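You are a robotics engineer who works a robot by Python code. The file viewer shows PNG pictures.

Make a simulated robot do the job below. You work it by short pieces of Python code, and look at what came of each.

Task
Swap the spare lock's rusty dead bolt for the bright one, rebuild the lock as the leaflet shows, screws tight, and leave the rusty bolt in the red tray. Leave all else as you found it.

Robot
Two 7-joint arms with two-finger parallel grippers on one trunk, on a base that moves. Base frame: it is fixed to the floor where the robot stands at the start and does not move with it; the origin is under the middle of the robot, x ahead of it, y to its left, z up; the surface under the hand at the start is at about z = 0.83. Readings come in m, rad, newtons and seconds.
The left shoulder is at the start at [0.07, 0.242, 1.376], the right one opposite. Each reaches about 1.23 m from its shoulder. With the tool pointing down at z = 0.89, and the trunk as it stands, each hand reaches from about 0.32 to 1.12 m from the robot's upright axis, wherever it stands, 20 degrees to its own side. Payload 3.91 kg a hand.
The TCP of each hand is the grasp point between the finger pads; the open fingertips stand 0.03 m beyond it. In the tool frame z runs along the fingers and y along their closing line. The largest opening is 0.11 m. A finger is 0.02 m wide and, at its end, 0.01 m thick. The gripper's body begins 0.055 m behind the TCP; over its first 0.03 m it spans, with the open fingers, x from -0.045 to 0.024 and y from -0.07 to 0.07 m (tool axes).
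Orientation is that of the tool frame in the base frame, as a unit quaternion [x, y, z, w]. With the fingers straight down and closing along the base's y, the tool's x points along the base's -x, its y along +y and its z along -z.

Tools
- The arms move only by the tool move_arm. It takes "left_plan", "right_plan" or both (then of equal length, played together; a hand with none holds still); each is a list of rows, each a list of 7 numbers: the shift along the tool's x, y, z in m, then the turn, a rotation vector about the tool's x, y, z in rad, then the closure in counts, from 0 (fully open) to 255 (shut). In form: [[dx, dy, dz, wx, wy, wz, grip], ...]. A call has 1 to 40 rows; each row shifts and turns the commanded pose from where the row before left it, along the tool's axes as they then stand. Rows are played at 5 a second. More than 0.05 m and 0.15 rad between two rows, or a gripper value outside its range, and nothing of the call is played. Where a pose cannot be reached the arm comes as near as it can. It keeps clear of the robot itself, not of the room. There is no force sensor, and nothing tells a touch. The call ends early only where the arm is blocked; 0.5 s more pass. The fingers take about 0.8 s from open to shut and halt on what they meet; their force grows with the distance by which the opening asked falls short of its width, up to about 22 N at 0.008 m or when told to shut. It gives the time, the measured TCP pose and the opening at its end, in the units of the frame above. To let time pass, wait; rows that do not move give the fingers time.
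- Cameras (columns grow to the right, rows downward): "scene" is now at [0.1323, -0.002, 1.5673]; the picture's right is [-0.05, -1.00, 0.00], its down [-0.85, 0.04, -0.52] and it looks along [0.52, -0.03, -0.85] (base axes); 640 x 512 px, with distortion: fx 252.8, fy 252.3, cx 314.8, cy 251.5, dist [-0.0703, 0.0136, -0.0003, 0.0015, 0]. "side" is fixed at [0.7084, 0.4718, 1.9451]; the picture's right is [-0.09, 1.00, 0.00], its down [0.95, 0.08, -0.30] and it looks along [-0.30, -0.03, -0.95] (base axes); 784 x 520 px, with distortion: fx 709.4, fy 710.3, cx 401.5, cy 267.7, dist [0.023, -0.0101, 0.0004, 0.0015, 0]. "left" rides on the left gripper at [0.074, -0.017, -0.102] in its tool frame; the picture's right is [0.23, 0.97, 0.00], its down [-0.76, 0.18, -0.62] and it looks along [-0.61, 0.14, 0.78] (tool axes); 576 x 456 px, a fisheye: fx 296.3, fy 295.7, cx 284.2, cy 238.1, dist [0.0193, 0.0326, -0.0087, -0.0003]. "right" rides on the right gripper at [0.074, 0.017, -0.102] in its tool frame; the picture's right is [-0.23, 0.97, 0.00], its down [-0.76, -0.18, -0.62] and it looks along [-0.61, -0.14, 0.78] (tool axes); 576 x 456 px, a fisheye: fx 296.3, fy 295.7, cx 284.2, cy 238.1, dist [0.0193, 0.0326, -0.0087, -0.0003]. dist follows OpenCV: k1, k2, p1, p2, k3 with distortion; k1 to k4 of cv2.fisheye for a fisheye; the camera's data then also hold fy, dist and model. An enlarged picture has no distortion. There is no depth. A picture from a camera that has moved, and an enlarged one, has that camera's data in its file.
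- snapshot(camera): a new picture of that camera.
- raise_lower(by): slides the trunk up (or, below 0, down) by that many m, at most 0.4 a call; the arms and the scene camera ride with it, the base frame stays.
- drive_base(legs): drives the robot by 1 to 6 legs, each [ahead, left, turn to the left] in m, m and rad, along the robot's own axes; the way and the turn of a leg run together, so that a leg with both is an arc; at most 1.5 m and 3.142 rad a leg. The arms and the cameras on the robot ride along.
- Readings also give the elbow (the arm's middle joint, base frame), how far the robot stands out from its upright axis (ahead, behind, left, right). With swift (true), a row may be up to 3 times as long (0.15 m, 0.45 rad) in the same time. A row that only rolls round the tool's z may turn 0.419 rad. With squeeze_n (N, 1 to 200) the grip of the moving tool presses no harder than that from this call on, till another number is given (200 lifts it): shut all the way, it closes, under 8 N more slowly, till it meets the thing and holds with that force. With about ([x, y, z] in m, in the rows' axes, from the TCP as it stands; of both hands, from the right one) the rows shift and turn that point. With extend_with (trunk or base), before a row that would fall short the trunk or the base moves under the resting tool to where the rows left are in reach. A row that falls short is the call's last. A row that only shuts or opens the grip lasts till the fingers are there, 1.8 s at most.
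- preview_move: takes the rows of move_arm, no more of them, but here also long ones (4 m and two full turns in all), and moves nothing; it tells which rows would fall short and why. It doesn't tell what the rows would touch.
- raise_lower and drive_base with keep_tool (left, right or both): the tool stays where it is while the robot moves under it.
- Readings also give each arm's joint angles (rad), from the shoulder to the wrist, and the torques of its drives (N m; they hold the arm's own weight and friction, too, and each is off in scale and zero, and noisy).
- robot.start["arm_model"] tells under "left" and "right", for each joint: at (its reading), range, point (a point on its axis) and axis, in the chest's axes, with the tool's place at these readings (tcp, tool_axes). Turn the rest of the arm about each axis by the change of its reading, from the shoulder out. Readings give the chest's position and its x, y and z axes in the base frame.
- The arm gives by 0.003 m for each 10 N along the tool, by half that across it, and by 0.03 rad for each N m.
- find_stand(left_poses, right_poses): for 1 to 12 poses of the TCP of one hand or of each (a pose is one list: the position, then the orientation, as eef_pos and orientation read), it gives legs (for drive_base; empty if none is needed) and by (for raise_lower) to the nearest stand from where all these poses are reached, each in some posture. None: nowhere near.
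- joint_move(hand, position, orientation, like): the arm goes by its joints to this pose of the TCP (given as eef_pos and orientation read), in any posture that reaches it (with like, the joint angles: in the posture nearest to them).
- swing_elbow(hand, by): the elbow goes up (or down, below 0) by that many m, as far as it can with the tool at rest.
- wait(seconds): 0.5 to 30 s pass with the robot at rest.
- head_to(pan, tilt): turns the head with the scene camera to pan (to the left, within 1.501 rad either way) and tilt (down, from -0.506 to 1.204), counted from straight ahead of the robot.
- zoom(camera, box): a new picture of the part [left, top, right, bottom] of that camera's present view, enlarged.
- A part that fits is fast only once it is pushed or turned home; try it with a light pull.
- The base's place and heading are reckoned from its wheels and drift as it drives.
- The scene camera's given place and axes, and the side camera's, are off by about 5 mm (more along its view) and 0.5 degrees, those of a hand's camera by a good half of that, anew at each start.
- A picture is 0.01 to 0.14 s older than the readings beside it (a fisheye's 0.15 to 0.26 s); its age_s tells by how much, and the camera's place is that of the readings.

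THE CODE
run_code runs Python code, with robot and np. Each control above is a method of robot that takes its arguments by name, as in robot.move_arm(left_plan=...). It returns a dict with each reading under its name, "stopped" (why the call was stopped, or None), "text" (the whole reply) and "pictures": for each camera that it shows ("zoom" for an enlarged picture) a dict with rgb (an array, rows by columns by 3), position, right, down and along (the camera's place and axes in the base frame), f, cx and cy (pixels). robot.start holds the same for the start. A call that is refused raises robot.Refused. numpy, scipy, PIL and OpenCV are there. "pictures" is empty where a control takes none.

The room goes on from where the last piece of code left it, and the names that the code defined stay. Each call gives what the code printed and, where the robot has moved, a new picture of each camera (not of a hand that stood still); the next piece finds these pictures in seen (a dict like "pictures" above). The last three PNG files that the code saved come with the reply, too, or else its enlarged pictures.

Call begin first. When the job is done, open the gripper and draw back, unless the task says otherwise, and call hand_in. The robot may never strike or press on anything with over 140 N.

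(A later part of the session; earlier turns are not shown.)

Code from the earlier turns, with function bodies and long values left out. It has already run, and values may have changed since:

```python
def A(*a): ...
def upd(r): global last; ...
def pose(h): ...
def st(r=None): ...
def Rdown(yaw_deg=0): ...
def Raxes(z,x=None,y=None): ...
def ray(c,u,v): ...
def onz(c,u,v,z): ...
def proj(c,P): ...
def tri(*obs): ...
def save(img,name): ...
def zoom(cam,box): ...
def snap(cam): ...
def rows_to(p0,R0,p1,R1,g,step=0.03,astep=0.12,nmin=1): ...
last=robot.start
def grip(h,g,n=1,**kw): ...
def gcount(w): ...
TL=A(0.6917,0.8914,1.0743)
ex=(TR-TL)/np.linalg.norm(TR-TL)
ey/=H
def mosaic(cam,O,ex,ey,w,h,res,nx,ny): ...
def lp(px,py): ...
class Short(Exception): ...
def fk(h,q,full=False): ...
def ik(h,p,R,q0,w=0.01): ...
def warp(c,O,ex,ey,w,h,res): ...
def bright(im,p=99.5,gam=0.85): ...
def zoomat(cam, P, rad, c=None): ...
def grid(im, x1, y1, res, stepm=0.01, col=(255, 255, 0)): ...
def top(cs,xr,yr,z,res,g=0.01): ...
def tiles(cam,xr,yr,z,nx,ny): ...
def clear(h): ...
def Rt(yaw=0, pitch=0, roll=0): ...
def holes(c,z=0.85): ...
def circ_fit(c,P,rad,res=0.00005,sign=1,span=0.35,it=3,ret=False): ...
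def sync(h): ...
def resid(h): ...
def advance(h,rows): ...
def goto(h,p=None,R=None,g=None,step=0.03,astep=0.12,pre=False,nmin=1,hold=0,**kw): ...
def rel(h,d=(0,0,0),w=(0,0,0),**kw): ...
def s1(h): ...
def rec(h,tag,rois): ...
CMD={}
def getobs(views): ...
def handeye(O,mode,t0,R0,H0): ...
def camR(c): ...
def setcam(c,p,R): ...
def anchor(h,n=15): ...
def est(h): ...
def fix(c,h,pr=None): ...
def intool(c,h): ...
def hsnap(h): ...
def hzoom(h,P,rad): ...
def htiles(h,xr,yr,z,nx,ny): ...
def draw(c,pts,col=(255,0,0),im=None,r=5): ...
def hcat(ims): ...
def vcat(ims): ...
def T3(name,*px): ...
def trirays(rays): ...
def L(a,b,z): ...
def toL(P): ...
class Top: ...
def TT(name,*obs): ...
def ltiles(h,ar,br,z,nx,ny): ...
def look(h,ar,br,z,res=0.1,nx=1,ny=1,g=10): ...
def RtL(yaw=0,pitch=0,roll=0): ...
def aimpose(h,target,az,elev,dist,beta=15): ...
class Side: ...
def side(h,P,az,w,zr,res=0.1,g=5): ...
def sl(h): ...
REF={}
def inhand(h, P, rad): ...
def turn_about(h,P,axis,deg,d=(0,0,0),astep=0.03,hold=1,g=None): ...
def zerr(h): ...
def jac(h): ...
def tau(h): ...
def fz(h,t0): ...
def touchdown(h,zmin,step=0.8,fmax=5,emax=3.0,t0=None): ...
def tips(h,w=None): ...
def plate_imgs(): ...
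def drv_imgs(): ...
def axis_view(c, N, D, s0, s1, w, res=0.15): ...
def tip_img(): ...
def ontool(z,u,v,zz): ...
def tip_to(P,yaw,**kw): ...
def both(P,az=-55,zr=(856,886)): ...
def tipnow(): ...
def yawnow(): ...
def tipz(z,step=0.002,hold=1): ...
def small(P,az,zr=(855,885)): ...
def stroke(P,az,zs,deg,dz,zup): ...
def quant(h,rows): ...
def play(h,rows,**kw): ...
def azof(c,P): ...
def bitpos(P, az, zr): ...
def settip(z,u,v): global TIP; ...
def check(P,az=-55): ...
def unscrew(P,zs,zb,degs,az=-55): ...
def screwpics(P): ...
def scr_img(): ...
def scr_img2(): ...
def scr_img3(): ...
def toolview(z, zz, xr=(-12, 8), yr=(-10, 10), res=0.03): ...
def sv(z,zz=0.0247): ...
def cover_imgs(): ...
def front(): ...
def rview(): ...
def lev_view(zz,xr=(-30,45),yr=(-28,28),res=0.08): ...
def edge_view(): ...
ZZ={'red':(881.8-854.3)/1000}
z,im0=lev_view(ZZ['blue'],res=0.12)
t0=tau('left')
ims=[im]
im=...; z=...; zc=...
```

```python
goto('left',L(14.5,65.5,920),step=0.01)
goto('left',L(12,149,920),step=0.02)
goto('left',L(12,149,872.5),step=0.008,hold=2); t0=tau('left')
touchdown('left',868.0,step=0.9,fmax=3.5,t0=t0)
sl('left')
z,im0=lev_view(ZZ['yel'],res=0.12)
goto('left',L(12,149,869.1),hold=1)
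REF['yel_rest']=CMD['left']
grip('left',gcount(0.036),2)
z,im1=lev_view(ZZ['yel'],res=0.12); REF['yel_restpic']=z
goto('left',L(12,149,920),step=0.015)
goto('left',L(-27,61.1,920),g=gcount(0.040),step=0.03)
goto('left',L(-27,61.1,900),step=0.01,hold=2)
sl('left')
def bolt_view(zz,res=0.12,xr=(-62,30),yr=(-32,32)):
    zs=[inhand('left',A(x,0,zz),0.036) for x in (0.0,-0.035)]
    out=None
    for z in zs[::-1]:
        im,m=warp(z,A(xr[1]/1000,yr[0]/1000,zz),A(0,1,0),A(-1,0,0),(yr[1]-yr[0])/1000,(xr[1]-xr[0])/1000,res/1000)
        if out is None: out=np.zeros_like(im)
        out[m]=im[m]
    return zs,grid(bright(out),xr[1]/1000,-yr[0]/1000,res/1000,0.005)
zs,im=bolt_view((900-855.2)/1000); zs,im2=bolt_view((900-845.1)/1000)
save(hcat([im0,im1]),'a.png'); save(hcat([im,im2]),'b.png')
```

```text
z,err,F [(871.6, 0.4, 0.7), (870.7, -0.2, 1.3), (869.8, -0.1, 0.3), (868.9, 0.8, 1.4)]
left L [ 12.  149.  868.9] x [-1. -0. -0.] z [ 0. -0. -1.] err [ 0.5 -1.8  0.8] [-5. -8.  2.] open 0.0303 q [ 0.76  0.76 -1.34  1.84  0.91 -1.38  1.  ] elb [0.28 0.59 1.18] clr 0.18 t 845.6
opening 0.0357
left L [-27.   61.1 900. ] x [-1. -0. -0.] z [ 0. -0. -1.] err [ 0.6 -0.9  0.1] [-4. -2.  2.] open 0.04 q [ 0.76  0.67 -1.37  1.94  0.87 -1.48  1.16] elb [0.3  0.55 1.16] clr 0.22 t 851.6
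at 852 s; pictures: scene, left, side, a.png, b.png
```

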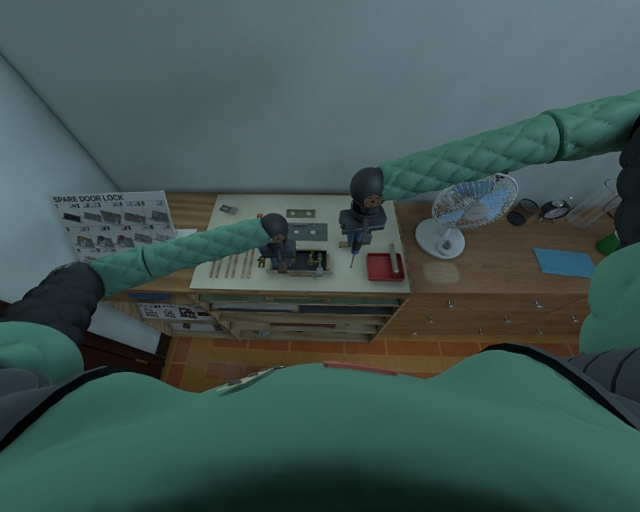

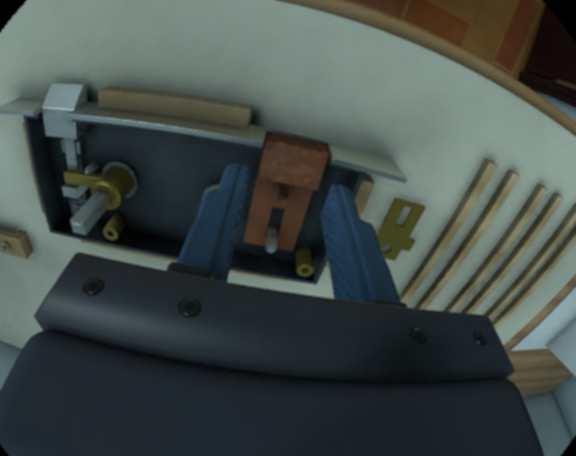

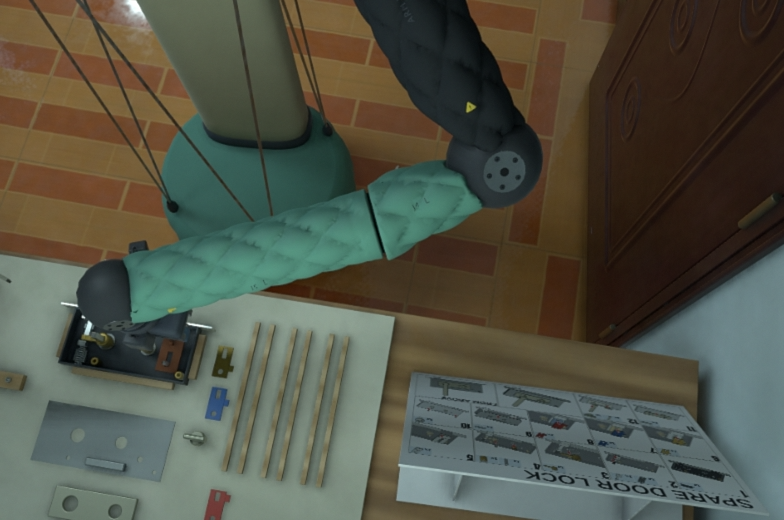

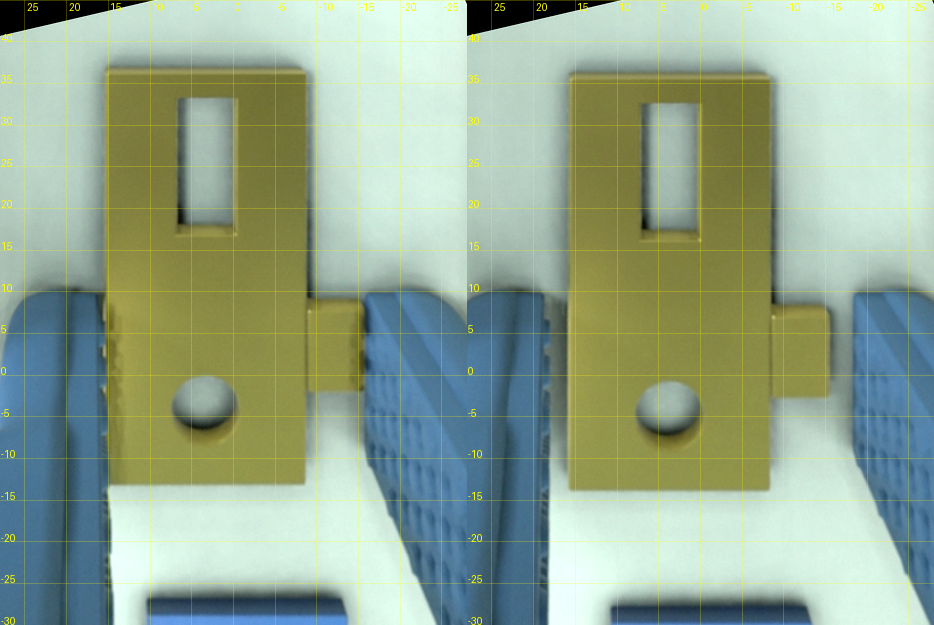

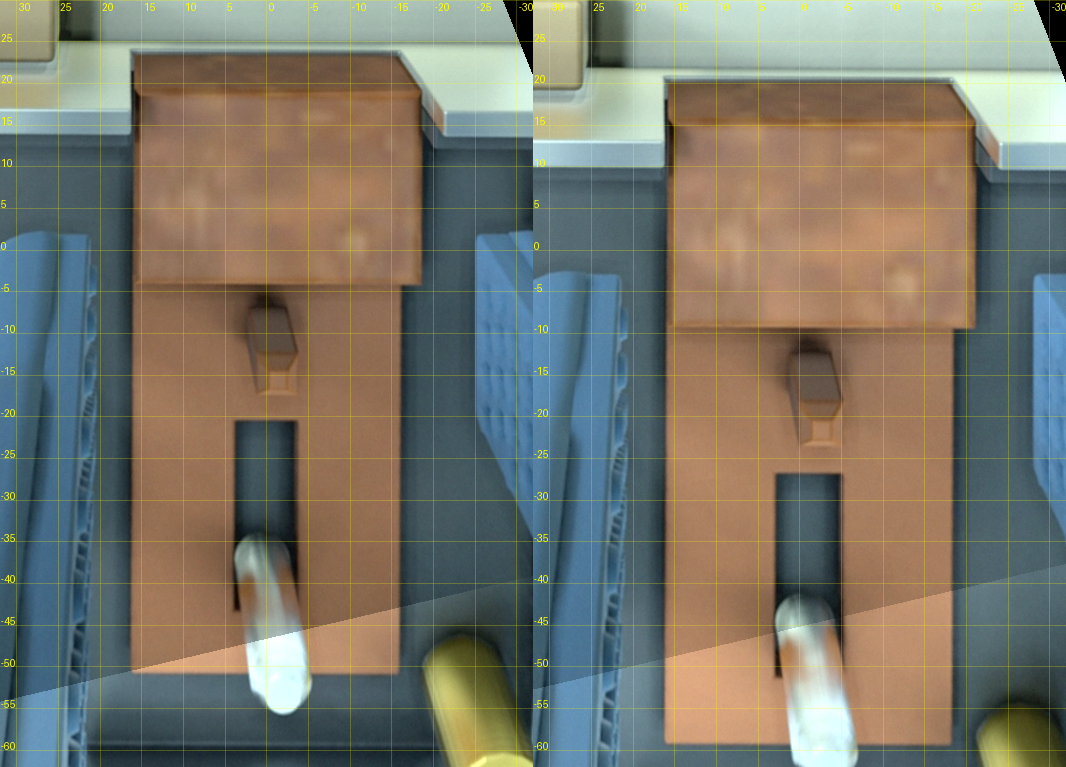

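```python
goto('left',L(-27,62.0,895),step=0.004,hold=1); t0=tau('left')
touchdown('left',873.4,step=2.4,fmax=4.5,t0=t0)
sl('left'); zc=toL(CMD['left'][0])[2]
zs,im=bolt_view((zc-855.2)/1000); zs,im2=bolt_view((zc-845.1)/1000); save(hcat([im,im2]),'b.png')
```

```text
z,err,F [(892.6, 0.3, 0.8), (890.2, -0.4, 2.6), (887.8, -0.0, 0.7), (885.4, -0.4, 1.8), (883.0, 0.8, 1.8), (880.6, -0.3, 1.3), (878.2, -0.3, 1.3), (875.8, -0.5, -0.1), (873.4, -0.3, 1.6)]
left L [-27.   62.  873.4] x [-1. -0. -0.] z [ 0. -0. -1.] err [-0.9  0.4 -0.3] [-4. -2.  2.] open 0.04 q [ 0.74  0.66 -1.38  1.9   0.84 -1.45  1.14] elb [0.3  0.54 1.15] clr 0.22 t 857.2
at 857 s; pictures: scene, left, side, b.png
```

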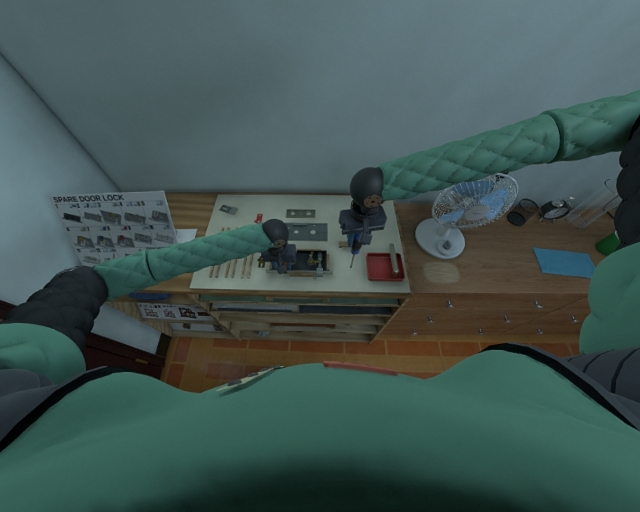

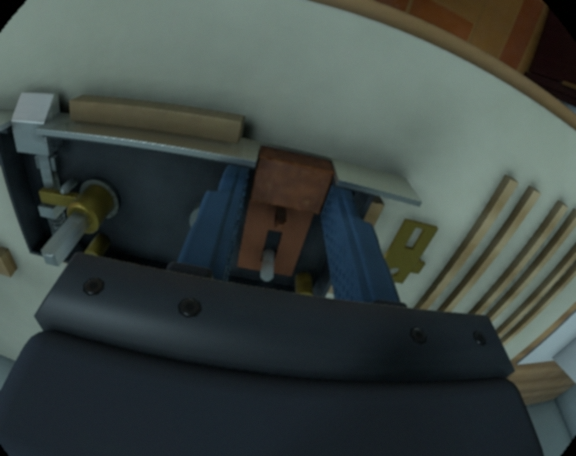

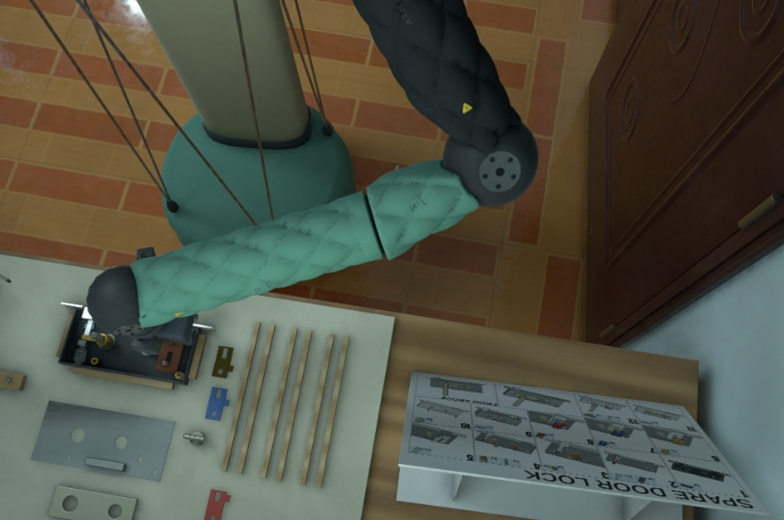

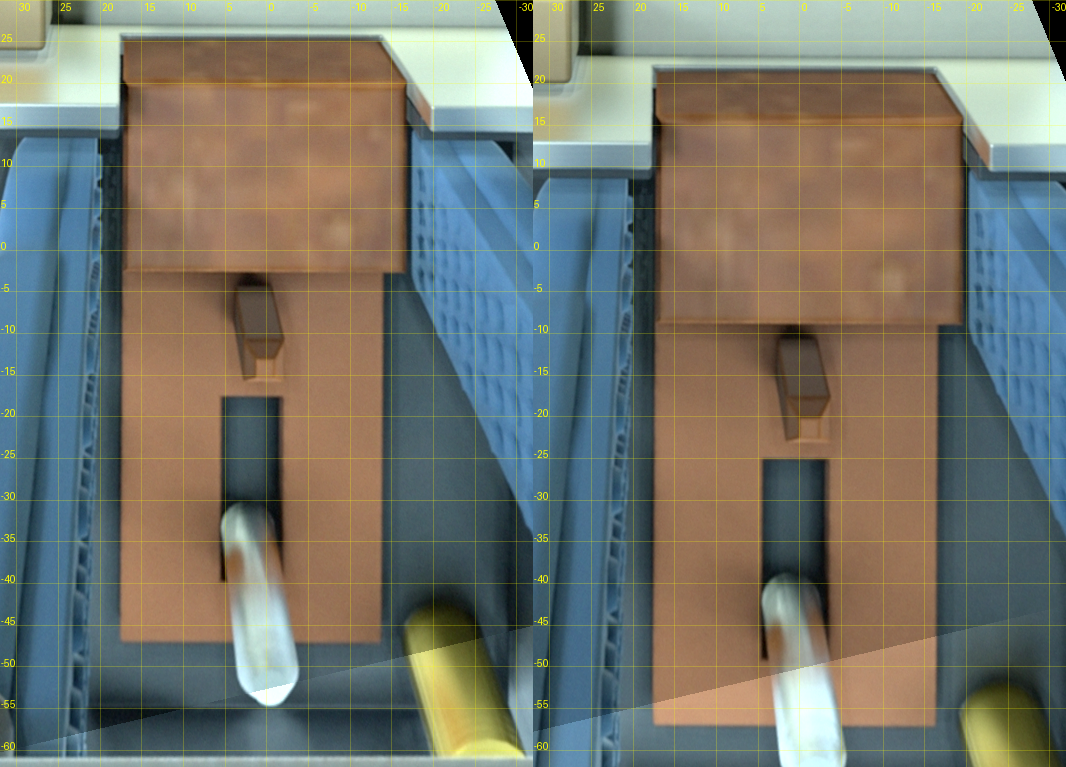

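```python
goto('left',L(-27,61.6,873.4),hold=1)
grip('left',255,2,squeeze_n=200)
ZZ['head']=(873.4-855.2)/1000; ZZ['tail']=(873.4-845.1)/1000
REF['bolt_pose']=CMD['left']
zs,im=bolt_view(ZZ['tail'],res=0.14); REF['bolt']=zs; ims=[im]
for zc in (880,890,900):
    goto('left',L(-27,61.6,zc),step=0.002,hold=1)
    zs,im=bolt_view(ZZ['tail'],res=0.14); ims.append(im); REF['bolt_%d'%zc]=zs
    sl('left')
save(hcat(ims),'b.png')
```

```text
opening 0.0337
left L [-27.   61.6 880. ] x [-1. -0. -0.] z [ 0. -0. -1.] err [-0.2 -0.8 -1.1] [-2. -2.  4.] open 0.0337 q [ 0.74  0.66 -1.38  1.91  0.85 -1.46  1.14] elb [0.3  0.55 1.15] clr 0.22 t 859.7
left L [-27.   61.6 890. ] x [-1. -0. -0.] z [ 0. -0. -1.] err [ 0.1 -0.3 -1.7] [-2. -2.  4.] open 0.0337 q [ 0.75  0.67 -1.37  1.93  0.86 -1.48  1.15] elb [0.3  0.55 1.15] clr 0.22 t 861.0
left L [-27.   61.6 900. ] x [-1. -0. -0.] z [ 0. -0. -1.] err [0.4 0.4 0.6] [-4. -2.  4.] open 0.0337 q [ 0.75  0.67 -1.36  1.94  0.87 -1.49  1.15] elb [0.3  0.55 1.16] clr 0.22 t 862.4
at 862 s; pictures: scene, left, side, b.png
```

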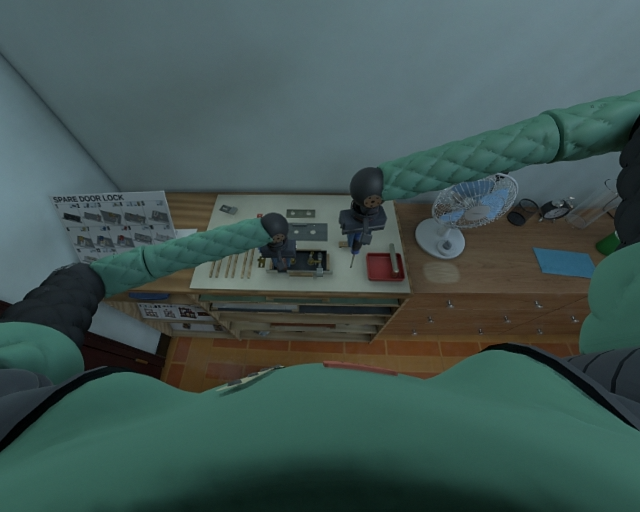

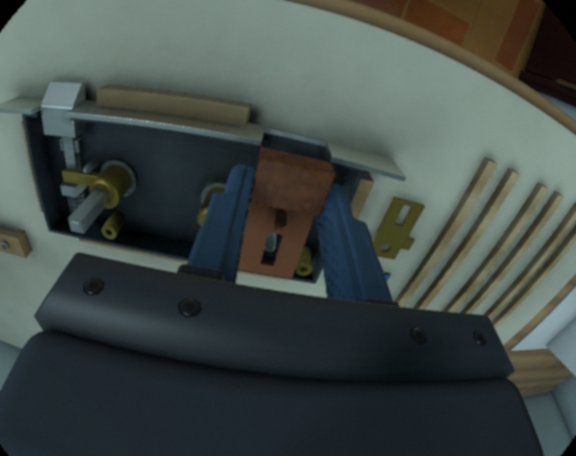

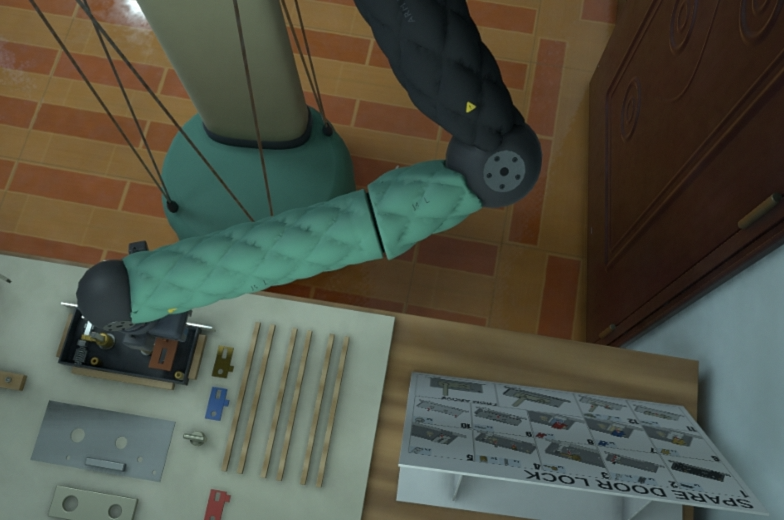

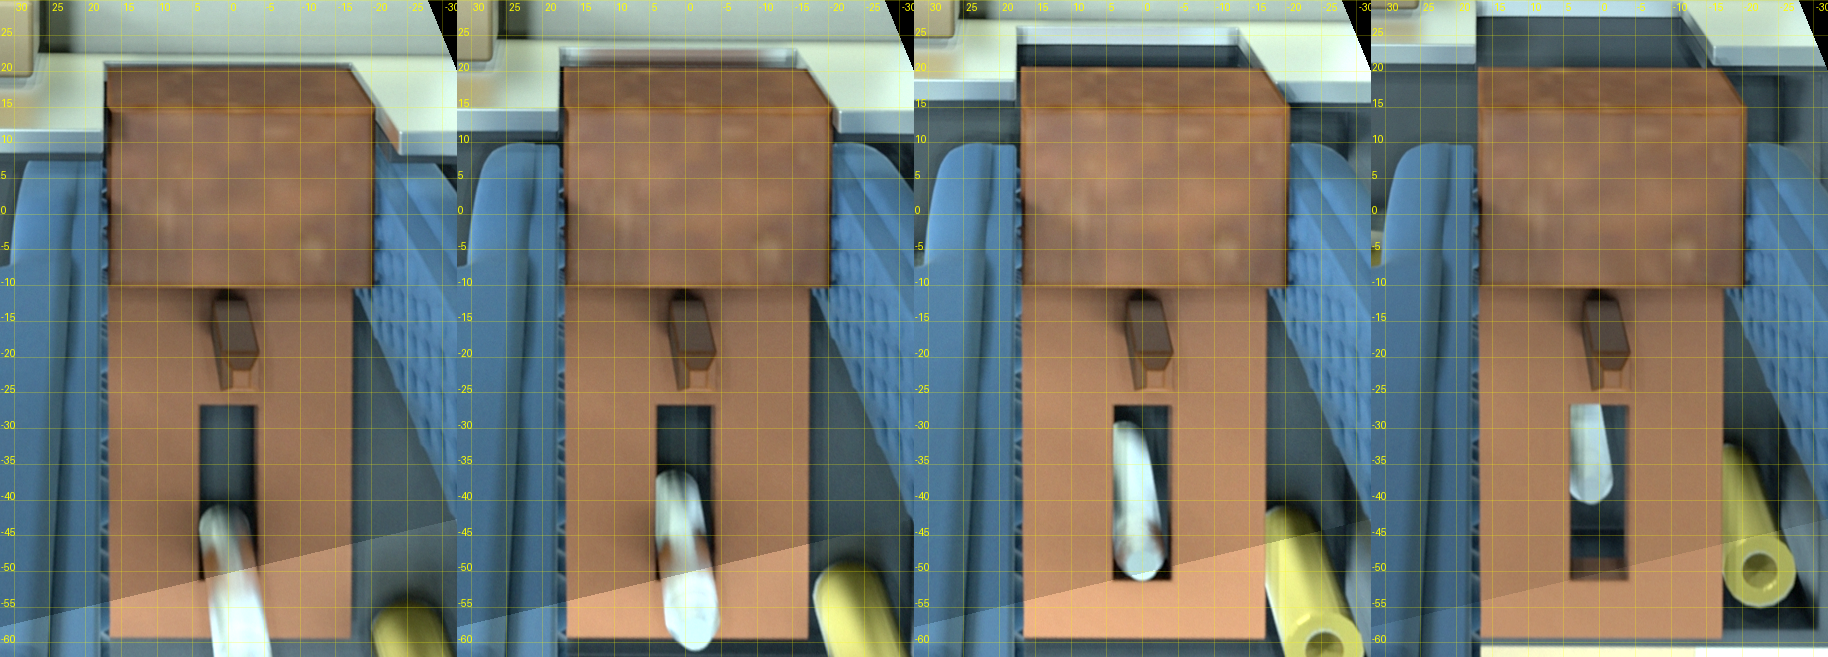

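```python
goto('left',L(-27,61.6,930),step=0.01)
goto('left',L(0,260,930),step=0.02)
goto('left',L(0,260,890),step=0.01,hold=2)
sl('left')
zs,im=bolt_view((890-844)/1000,res=0.14,xr=(-62,60),yr=(-45,45)); save(im,'b.png')
```

```text
left L [ -0. 260. 890.] x [-1. -0. -0.] z [ 0. -0. -1.] err [-0.1 -0.8 -0.5] [-4.  2.  2.] open 0.0337 q [ 0.75  0.94 -1.31  1.88  0.98 -1.32  0.87] elb [0.23 0.66 1.22] clr 0.13 t 867.9
at 868 s; pictures: scene, left, side, b.png
```

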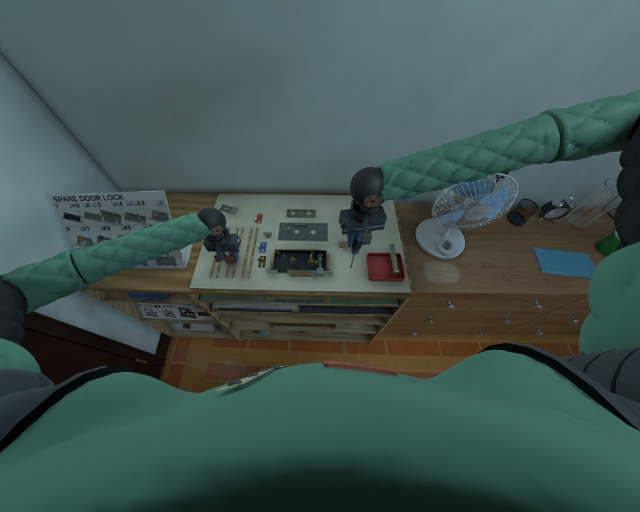

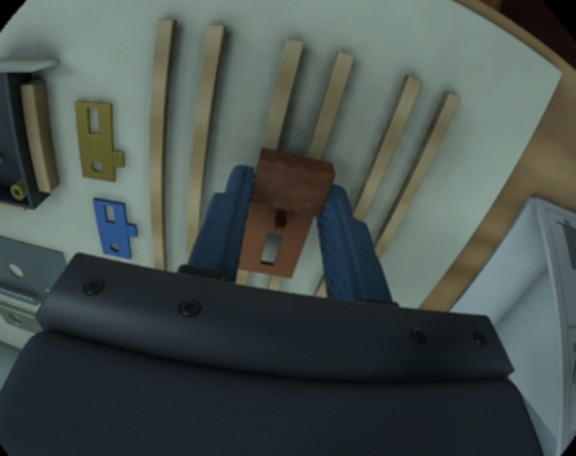

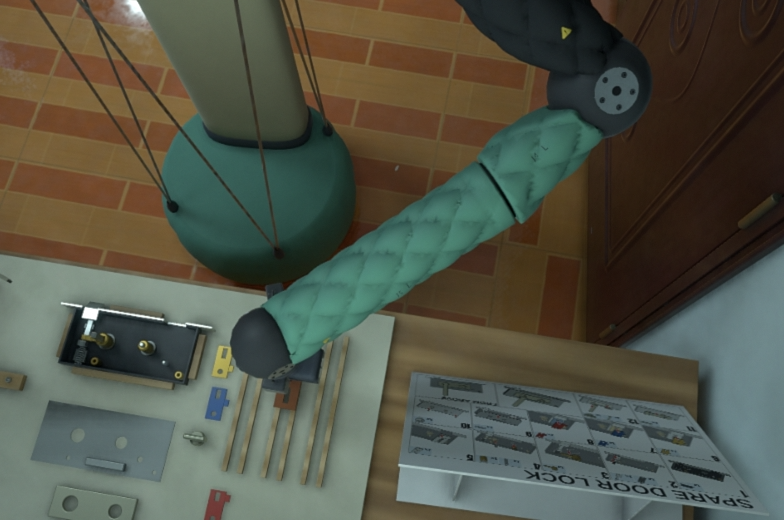

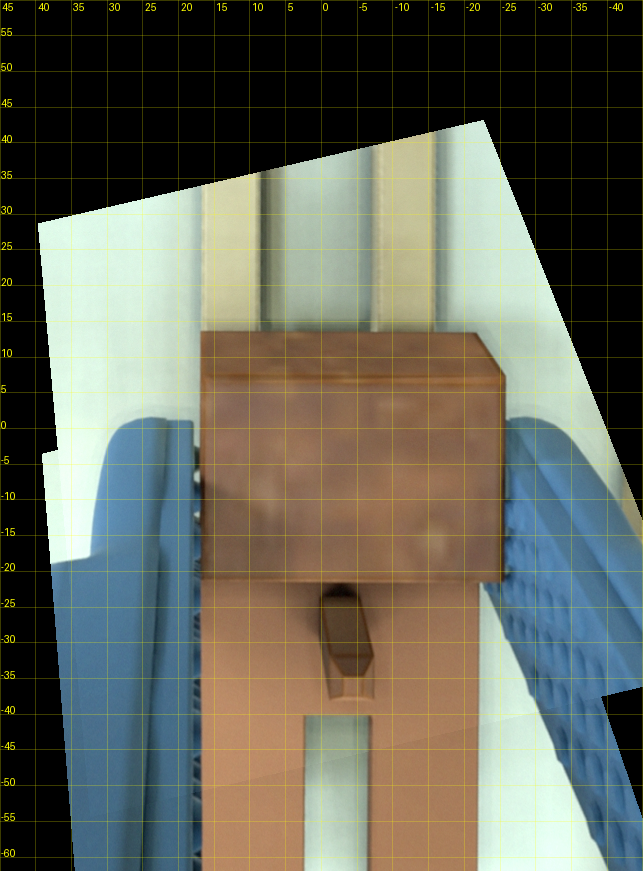

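```python
goto('left',L(0,259.6,880),step=0.004,hold=2); t0=tau('left')
touchdown('left',874.5,step=0.9,fmax=4,t0=t0)
sl('left')
zs,im=bolt_view(ZZ['tail'],res=0.14); save(im,'b.png')
```

```text
z,err,F [(879.1, -0.3, -0.9), (878.2, 0.7, 0.2), (877.3, -0.1, 0.3), (876.4, -0.8, 1.6), (875.5, 0.1, 3.4), (874.6, 0.9, 4.9)]
left L [ -0.  259.6 874.6] x [-1. -0. -0.] z [ 0. -0. -1.] err [-1.3 -1.4  0.9] [-4.  2.  2.] open 0.0337 q [ 0.74  0.93 -1.31  1.86  0.97 -1.3   0.87] elb [0.23 0.66 1.22] clr 0.13 t 872.2
at 872 s; pictures: scene, left, side, b.png
```

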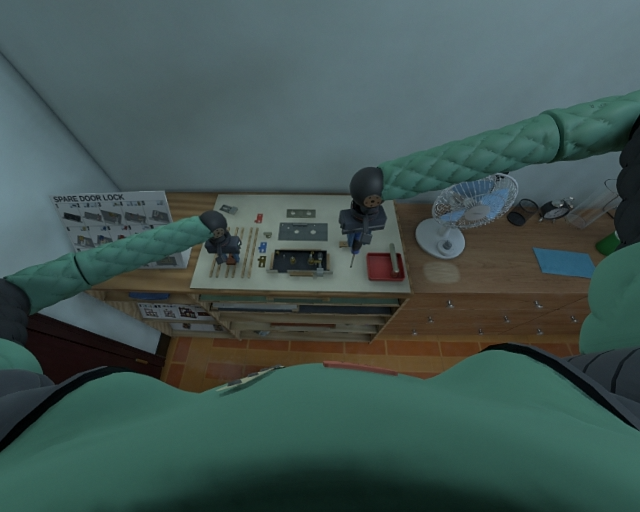

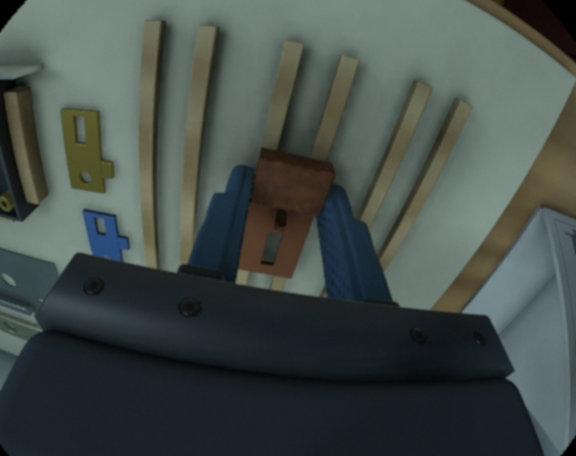

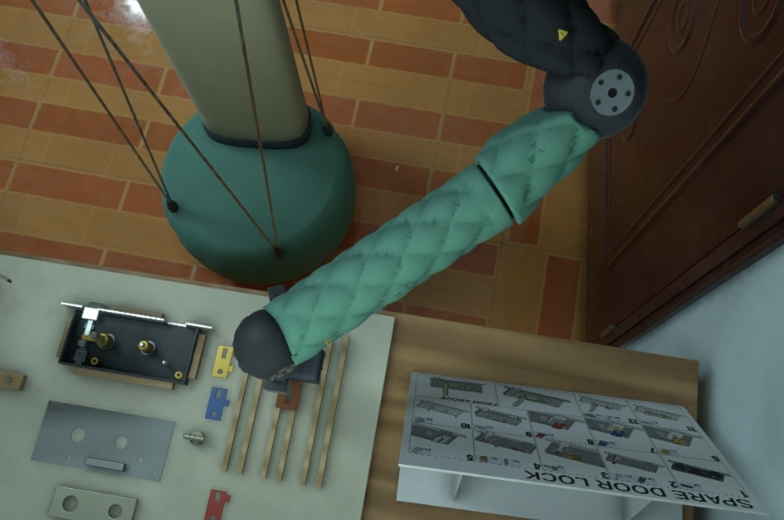

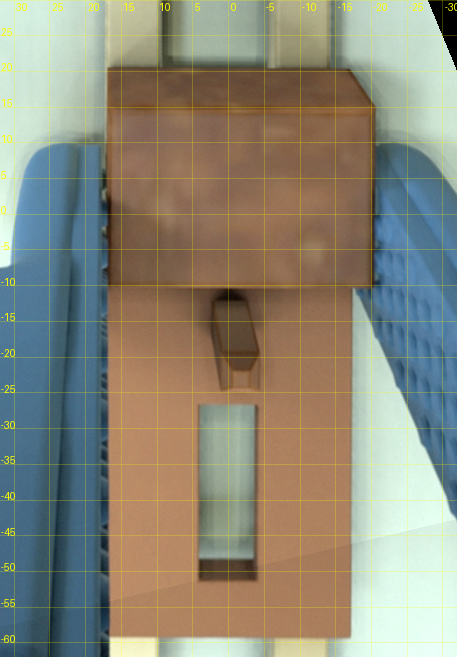

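```python
goto('left',L(0,259.6,875.8),hold=1)
REF['rusty_rest']=CMD['left']
grip('left',gcount(0.044),2)
goto('left',L(0,259.6,950),step=0.015)
r=goto('left',L(215,300,960),RtL(68.4),pre=True)
goto('left',L(215,300,960),RtL(68.4),step=0.025,hold=2)
sl('left')
T1=look('left',(200,380),(250,400),841,0.2,2,1); save(T1.im,'a.png')
```

```text
opening 0.0437
every row is in reach
left L [215.  300.1 960. ] x [-0.368 -0.93   0.   ] z [ 0. -0. -1.] err [-0.9 -0.9  1.6] [-2. -4.  3.] open 0.0437 q [ 0.87  0.72 -1.08  1.45  1.06 -1.48  1.74] elb [0.33 0.57 1.22] clr 0.05 t 877.6
at 878 s; pictures: scene, left, side, a.png
```

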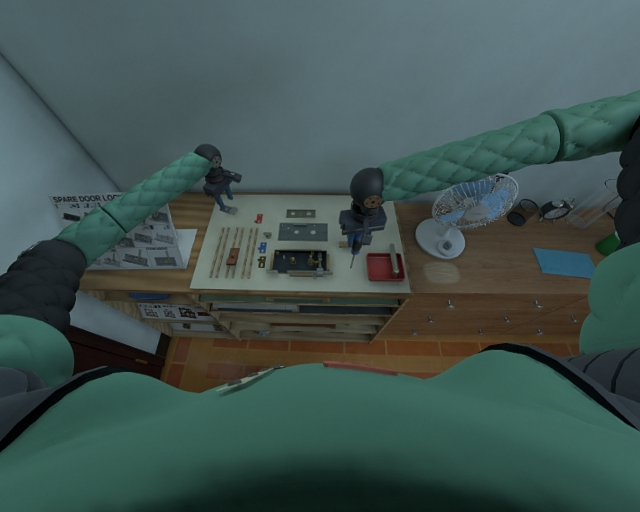

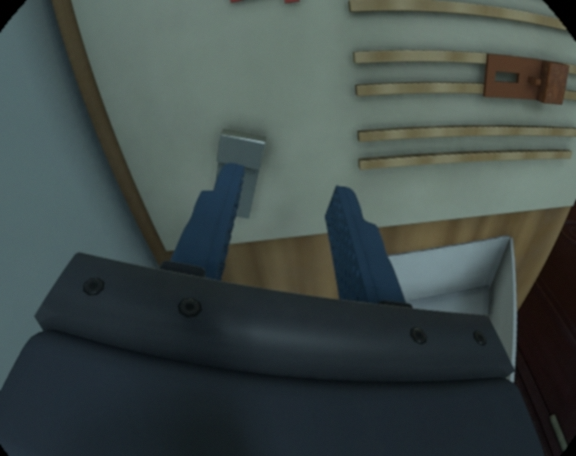

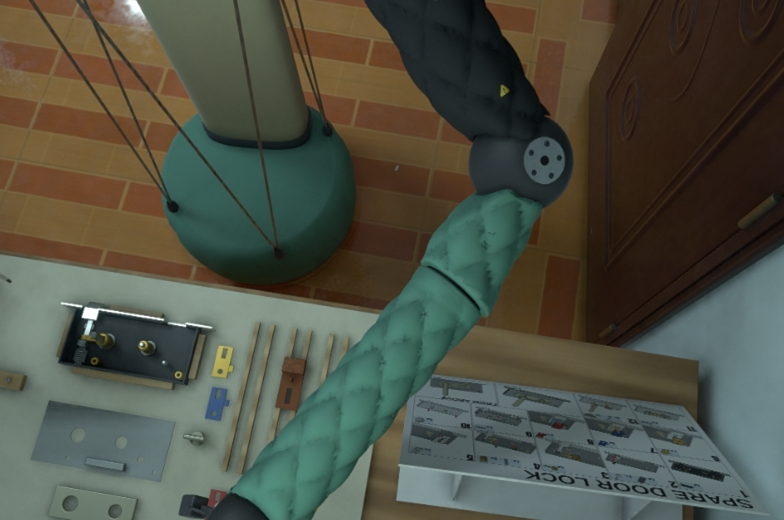

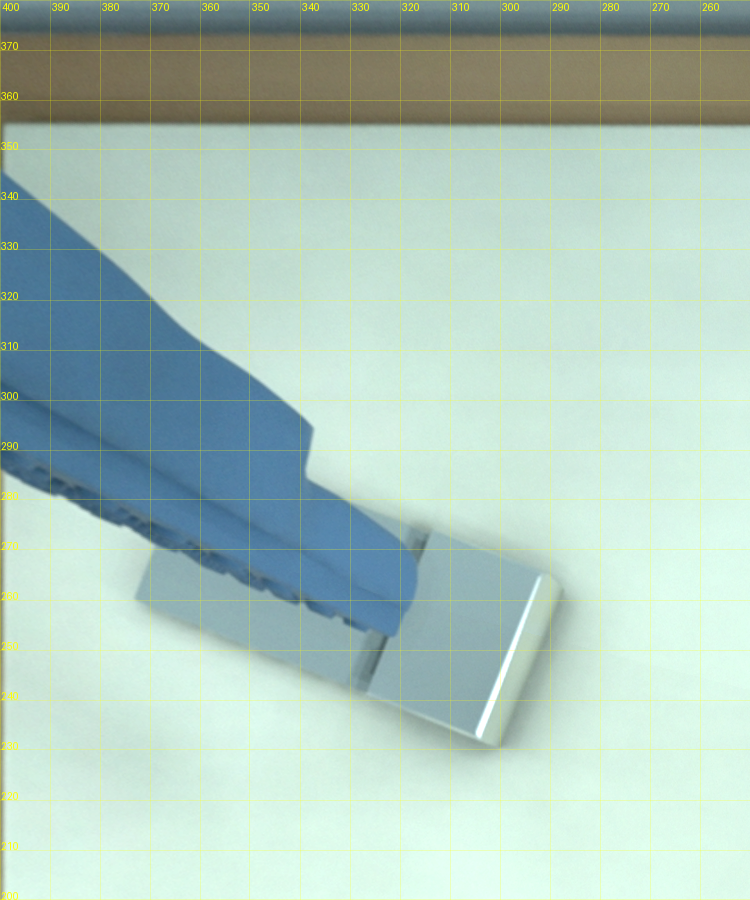

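```python
print('TL',TL,ex,ey)
def clr_at(p,R,h='left'):
    q,e=ik(h,p,R,np.array(last[h+'_joint angles'],float))
    P,RR,pts=fk(h,q,True); el=pts[3]; w=p-0.19*R.apply([0,0,1])
    PP=el+np.linspace(0,1,41)[:,None]*(w-el); Q=PP-TL; a=np.clip(Q@ex,0,0.43); b=np.clip(Q@ey,0,0.31)
    return el.round(3), float(np.linalg.norm(Q-a[:,None]*ex-b[:,None]*ey,axis=1).min())
print(clr_at(*CMD['left']), last['left_elbow'])
print(clr_at(L(254,310,870),RtL(68.4)))
goto('left',L(254,310,925),RtL(68.4),step=0.015,hold=2)
sl('left')
zs,im=bolt_view((925-842)/1000,res=0.14); zs,im2=bolt_view((925-852)/1000,res=0.14); save(hcat([im,im2]),'b.png')
```

```text
TL [0.6917 0.8914 1.0743] [-0.038  -0.9992  0.0136] [-0.499   0.0072 -0.8666]
(array([0.338, 0.566, 1.211]), 0.12233750335400602) [0.3307, 0.5736, 1.2176]
(array([0.36 , 0.513, 1.184]), 0.08422072755980464)
left L [254. 310. 925.] x [-0.368 -0.93   0.   ] z [ 0. -0. -1.] err [-0.3  0.7  0.4] [-3. -5.  0.] open 0.0437 q [ 0.89  0.65 -1.1   1.28  1.06 -1.43  1.66] elb [0.35 0.54 1.21] clr 0.03 t 879.6
at 880 s; pictures: scene, left, side, b.png
```

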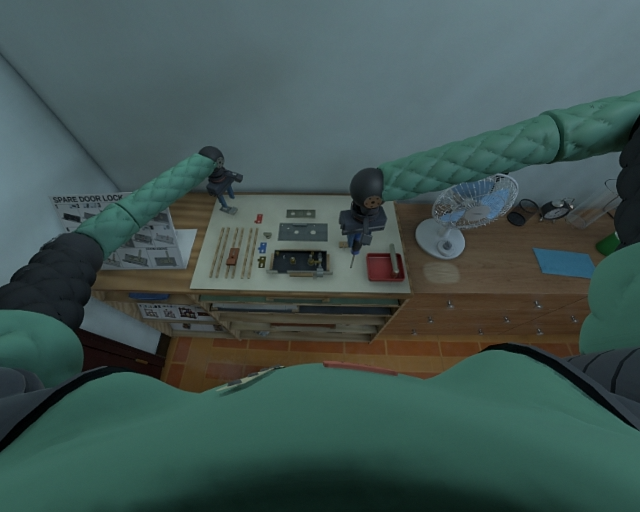

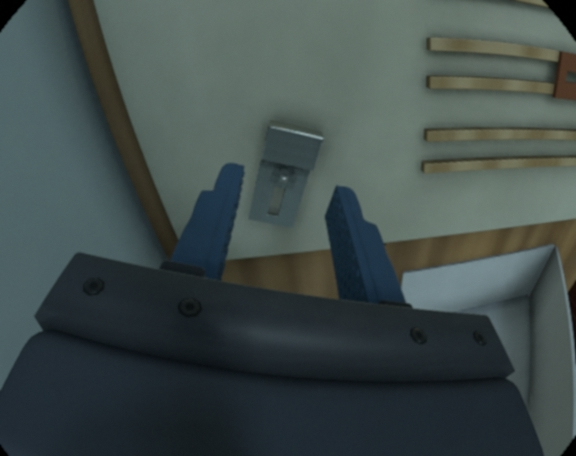

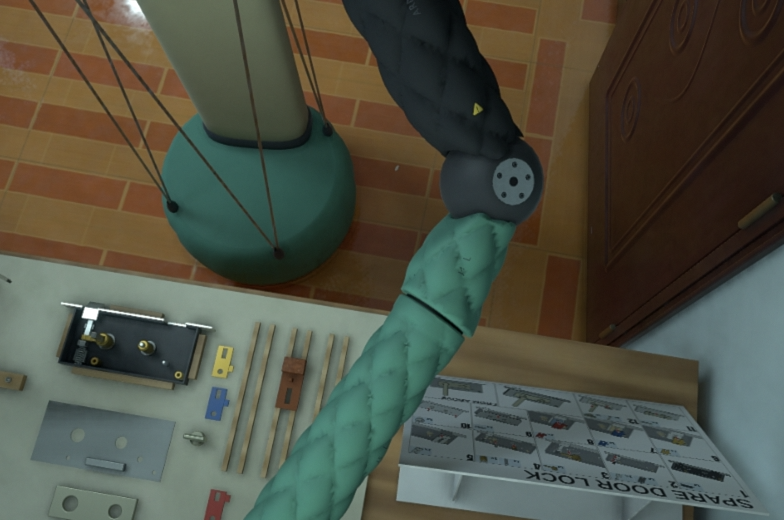

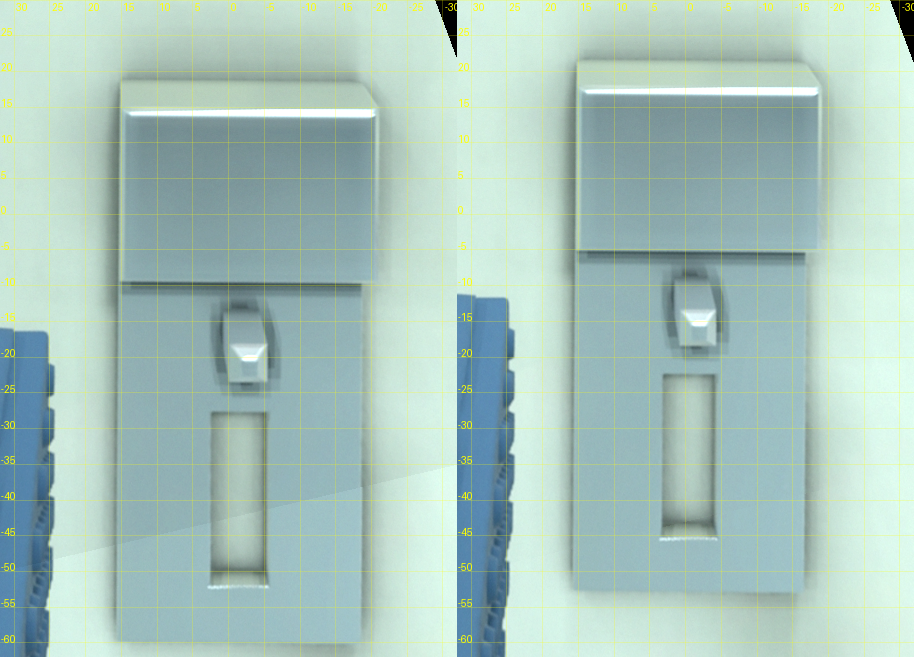

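```python
r=upd(robot.swing_elbow(hand='left',by=0.07)); print(r['stopped'], r['left_elbow']); sl('left')
R=RtL(67.9); p=CMD['left'][0]+R.apply([-0.0006,0.0017,0])
goto('left',p-A(0,0,0.035),R,step=0.01,hold=2); sl('left')
print(clr_at(p-A(0,0,0.055),R))
zc=toL(CMD['left'][0])[2]
zs,im=bolt_view((zc-842)/1000,res=0.14); zs,im2=bolt_view((zc-852)/1000,res=0.14); save(hcat([im,im2]),'b.png')
```

```text
None [0.378, 0.562, 1.2714]
left L [254. 310. 925.] x [-0.368 -0.93   0.   ] z [ 0. -0. -1.] err [-0.2  0.5  0.4] [-1. -5.  3.] open 0.0437 q [ 1.08  0.69 -1.43  1.28  1.24 -1.28  1.73] elb [0.38 0.56 1.27] clr 0.04 t 880.6
left L [252.6 311.2 890. ] x [-0.376 -0.927  0.   ] z [ 0. -0. -1.] err [-0.9  1.1  0.6] [-2. -4.  2.] open 0.0437 q [ 1.04  0.67 -1.42  1.23  1.23 -1.25  1.69] elb [0.38 0.55 1.26] clr 0.02 t 882.0
(array([0.387, 0.531, 1.242]), 0.08393497475461933)
at 882 s; pictures: scene, left, side, b.png
```

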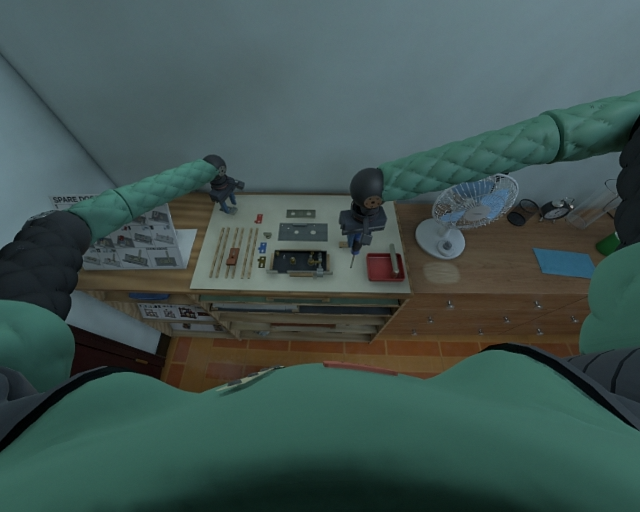

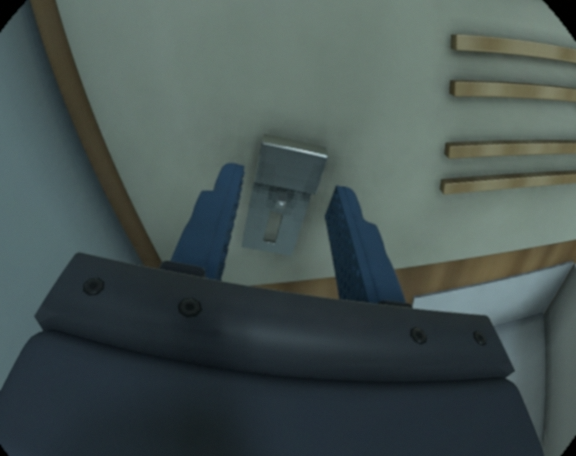

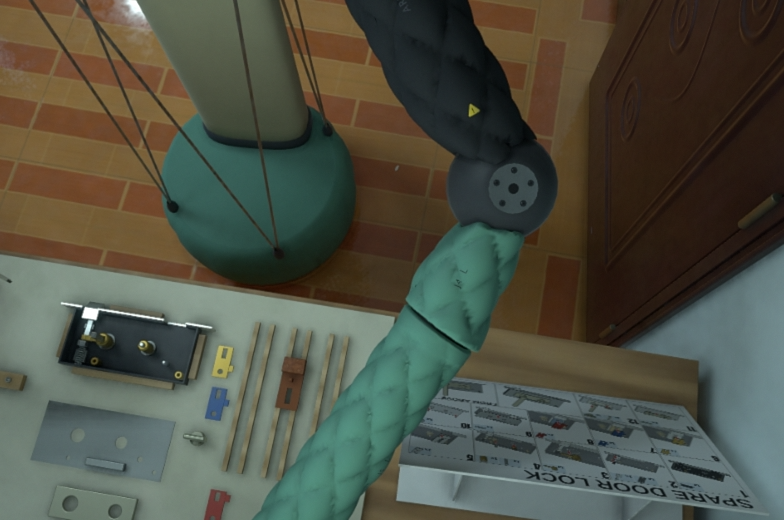

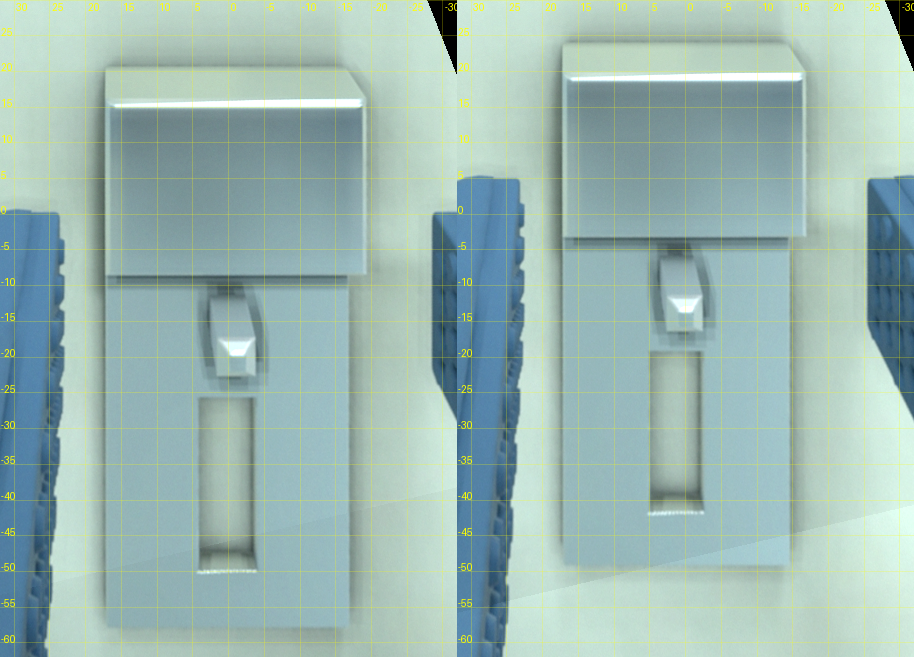

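```python
p,R=CMD['left']; p=p+R.apply([0.0007,-0.0002,0]); p[2]=0.8755
goto('left',p,step=0.005,hold=2); t0=tau('left')
touchdown('left',870.2,step=1.3,fmax=4.5,t0=t0); sl('left')
zs,im=bolt_view(ZZ['tail'],res=0.14)
grip('left',255,2,squeeze_n=200)
zs,im2=bolt_view(ZZ['tail'],res=0.14)
rel('left',[0,0,0.015],step=0.003,hold=1)
zs,im3=bolt_view(ZZ['tail'],res=0.14)
def bolt_img(zs,zz,res=0.14,xr=(-62,30),yr=(-32,32)):
    out=None
    for z in zs[::-1]:
        im,m=warp(z,A(xr[1]/1000,yr[0]/1000,zz),A(0,1,0),A(-1,0,0),(yr[1]-yr[0])/1000,(xr[1]-xr[0])/1000,res/1000)
        if out is None: out=np.zeros_like(im)
        out[m]=im[m]
    return grid(bright(out),xr[1]/1000,-yr[0]/1000,res/1000,0.005)
save(hcat([im,im2,im3,bolt_img(REF['bolt_900'],ZZ['tail'])]),'b.png')
```

```text
z,err,F [(874.2, 0.8, -0.7), (872.9, 0.5, -1.1), (871.6, -0.2, -0.9), (870.3, 1.0, -1.5)]
left L [252.6 310.5 870.3] x [-0.376 -0.927  0.   ] z [ 0. -0. -1.] err [0.4 0.5 1. ] [-3. -2.  5.] open 0.0437 q [ 1.03  0.65 -1.44  1.19  1.23 -1.22  1.68] elb [0.38 0.54 1.25] clr 0.01 t 885.2
opening 0.0339
at 888 s; pictures: scene, left, side, b.png
```

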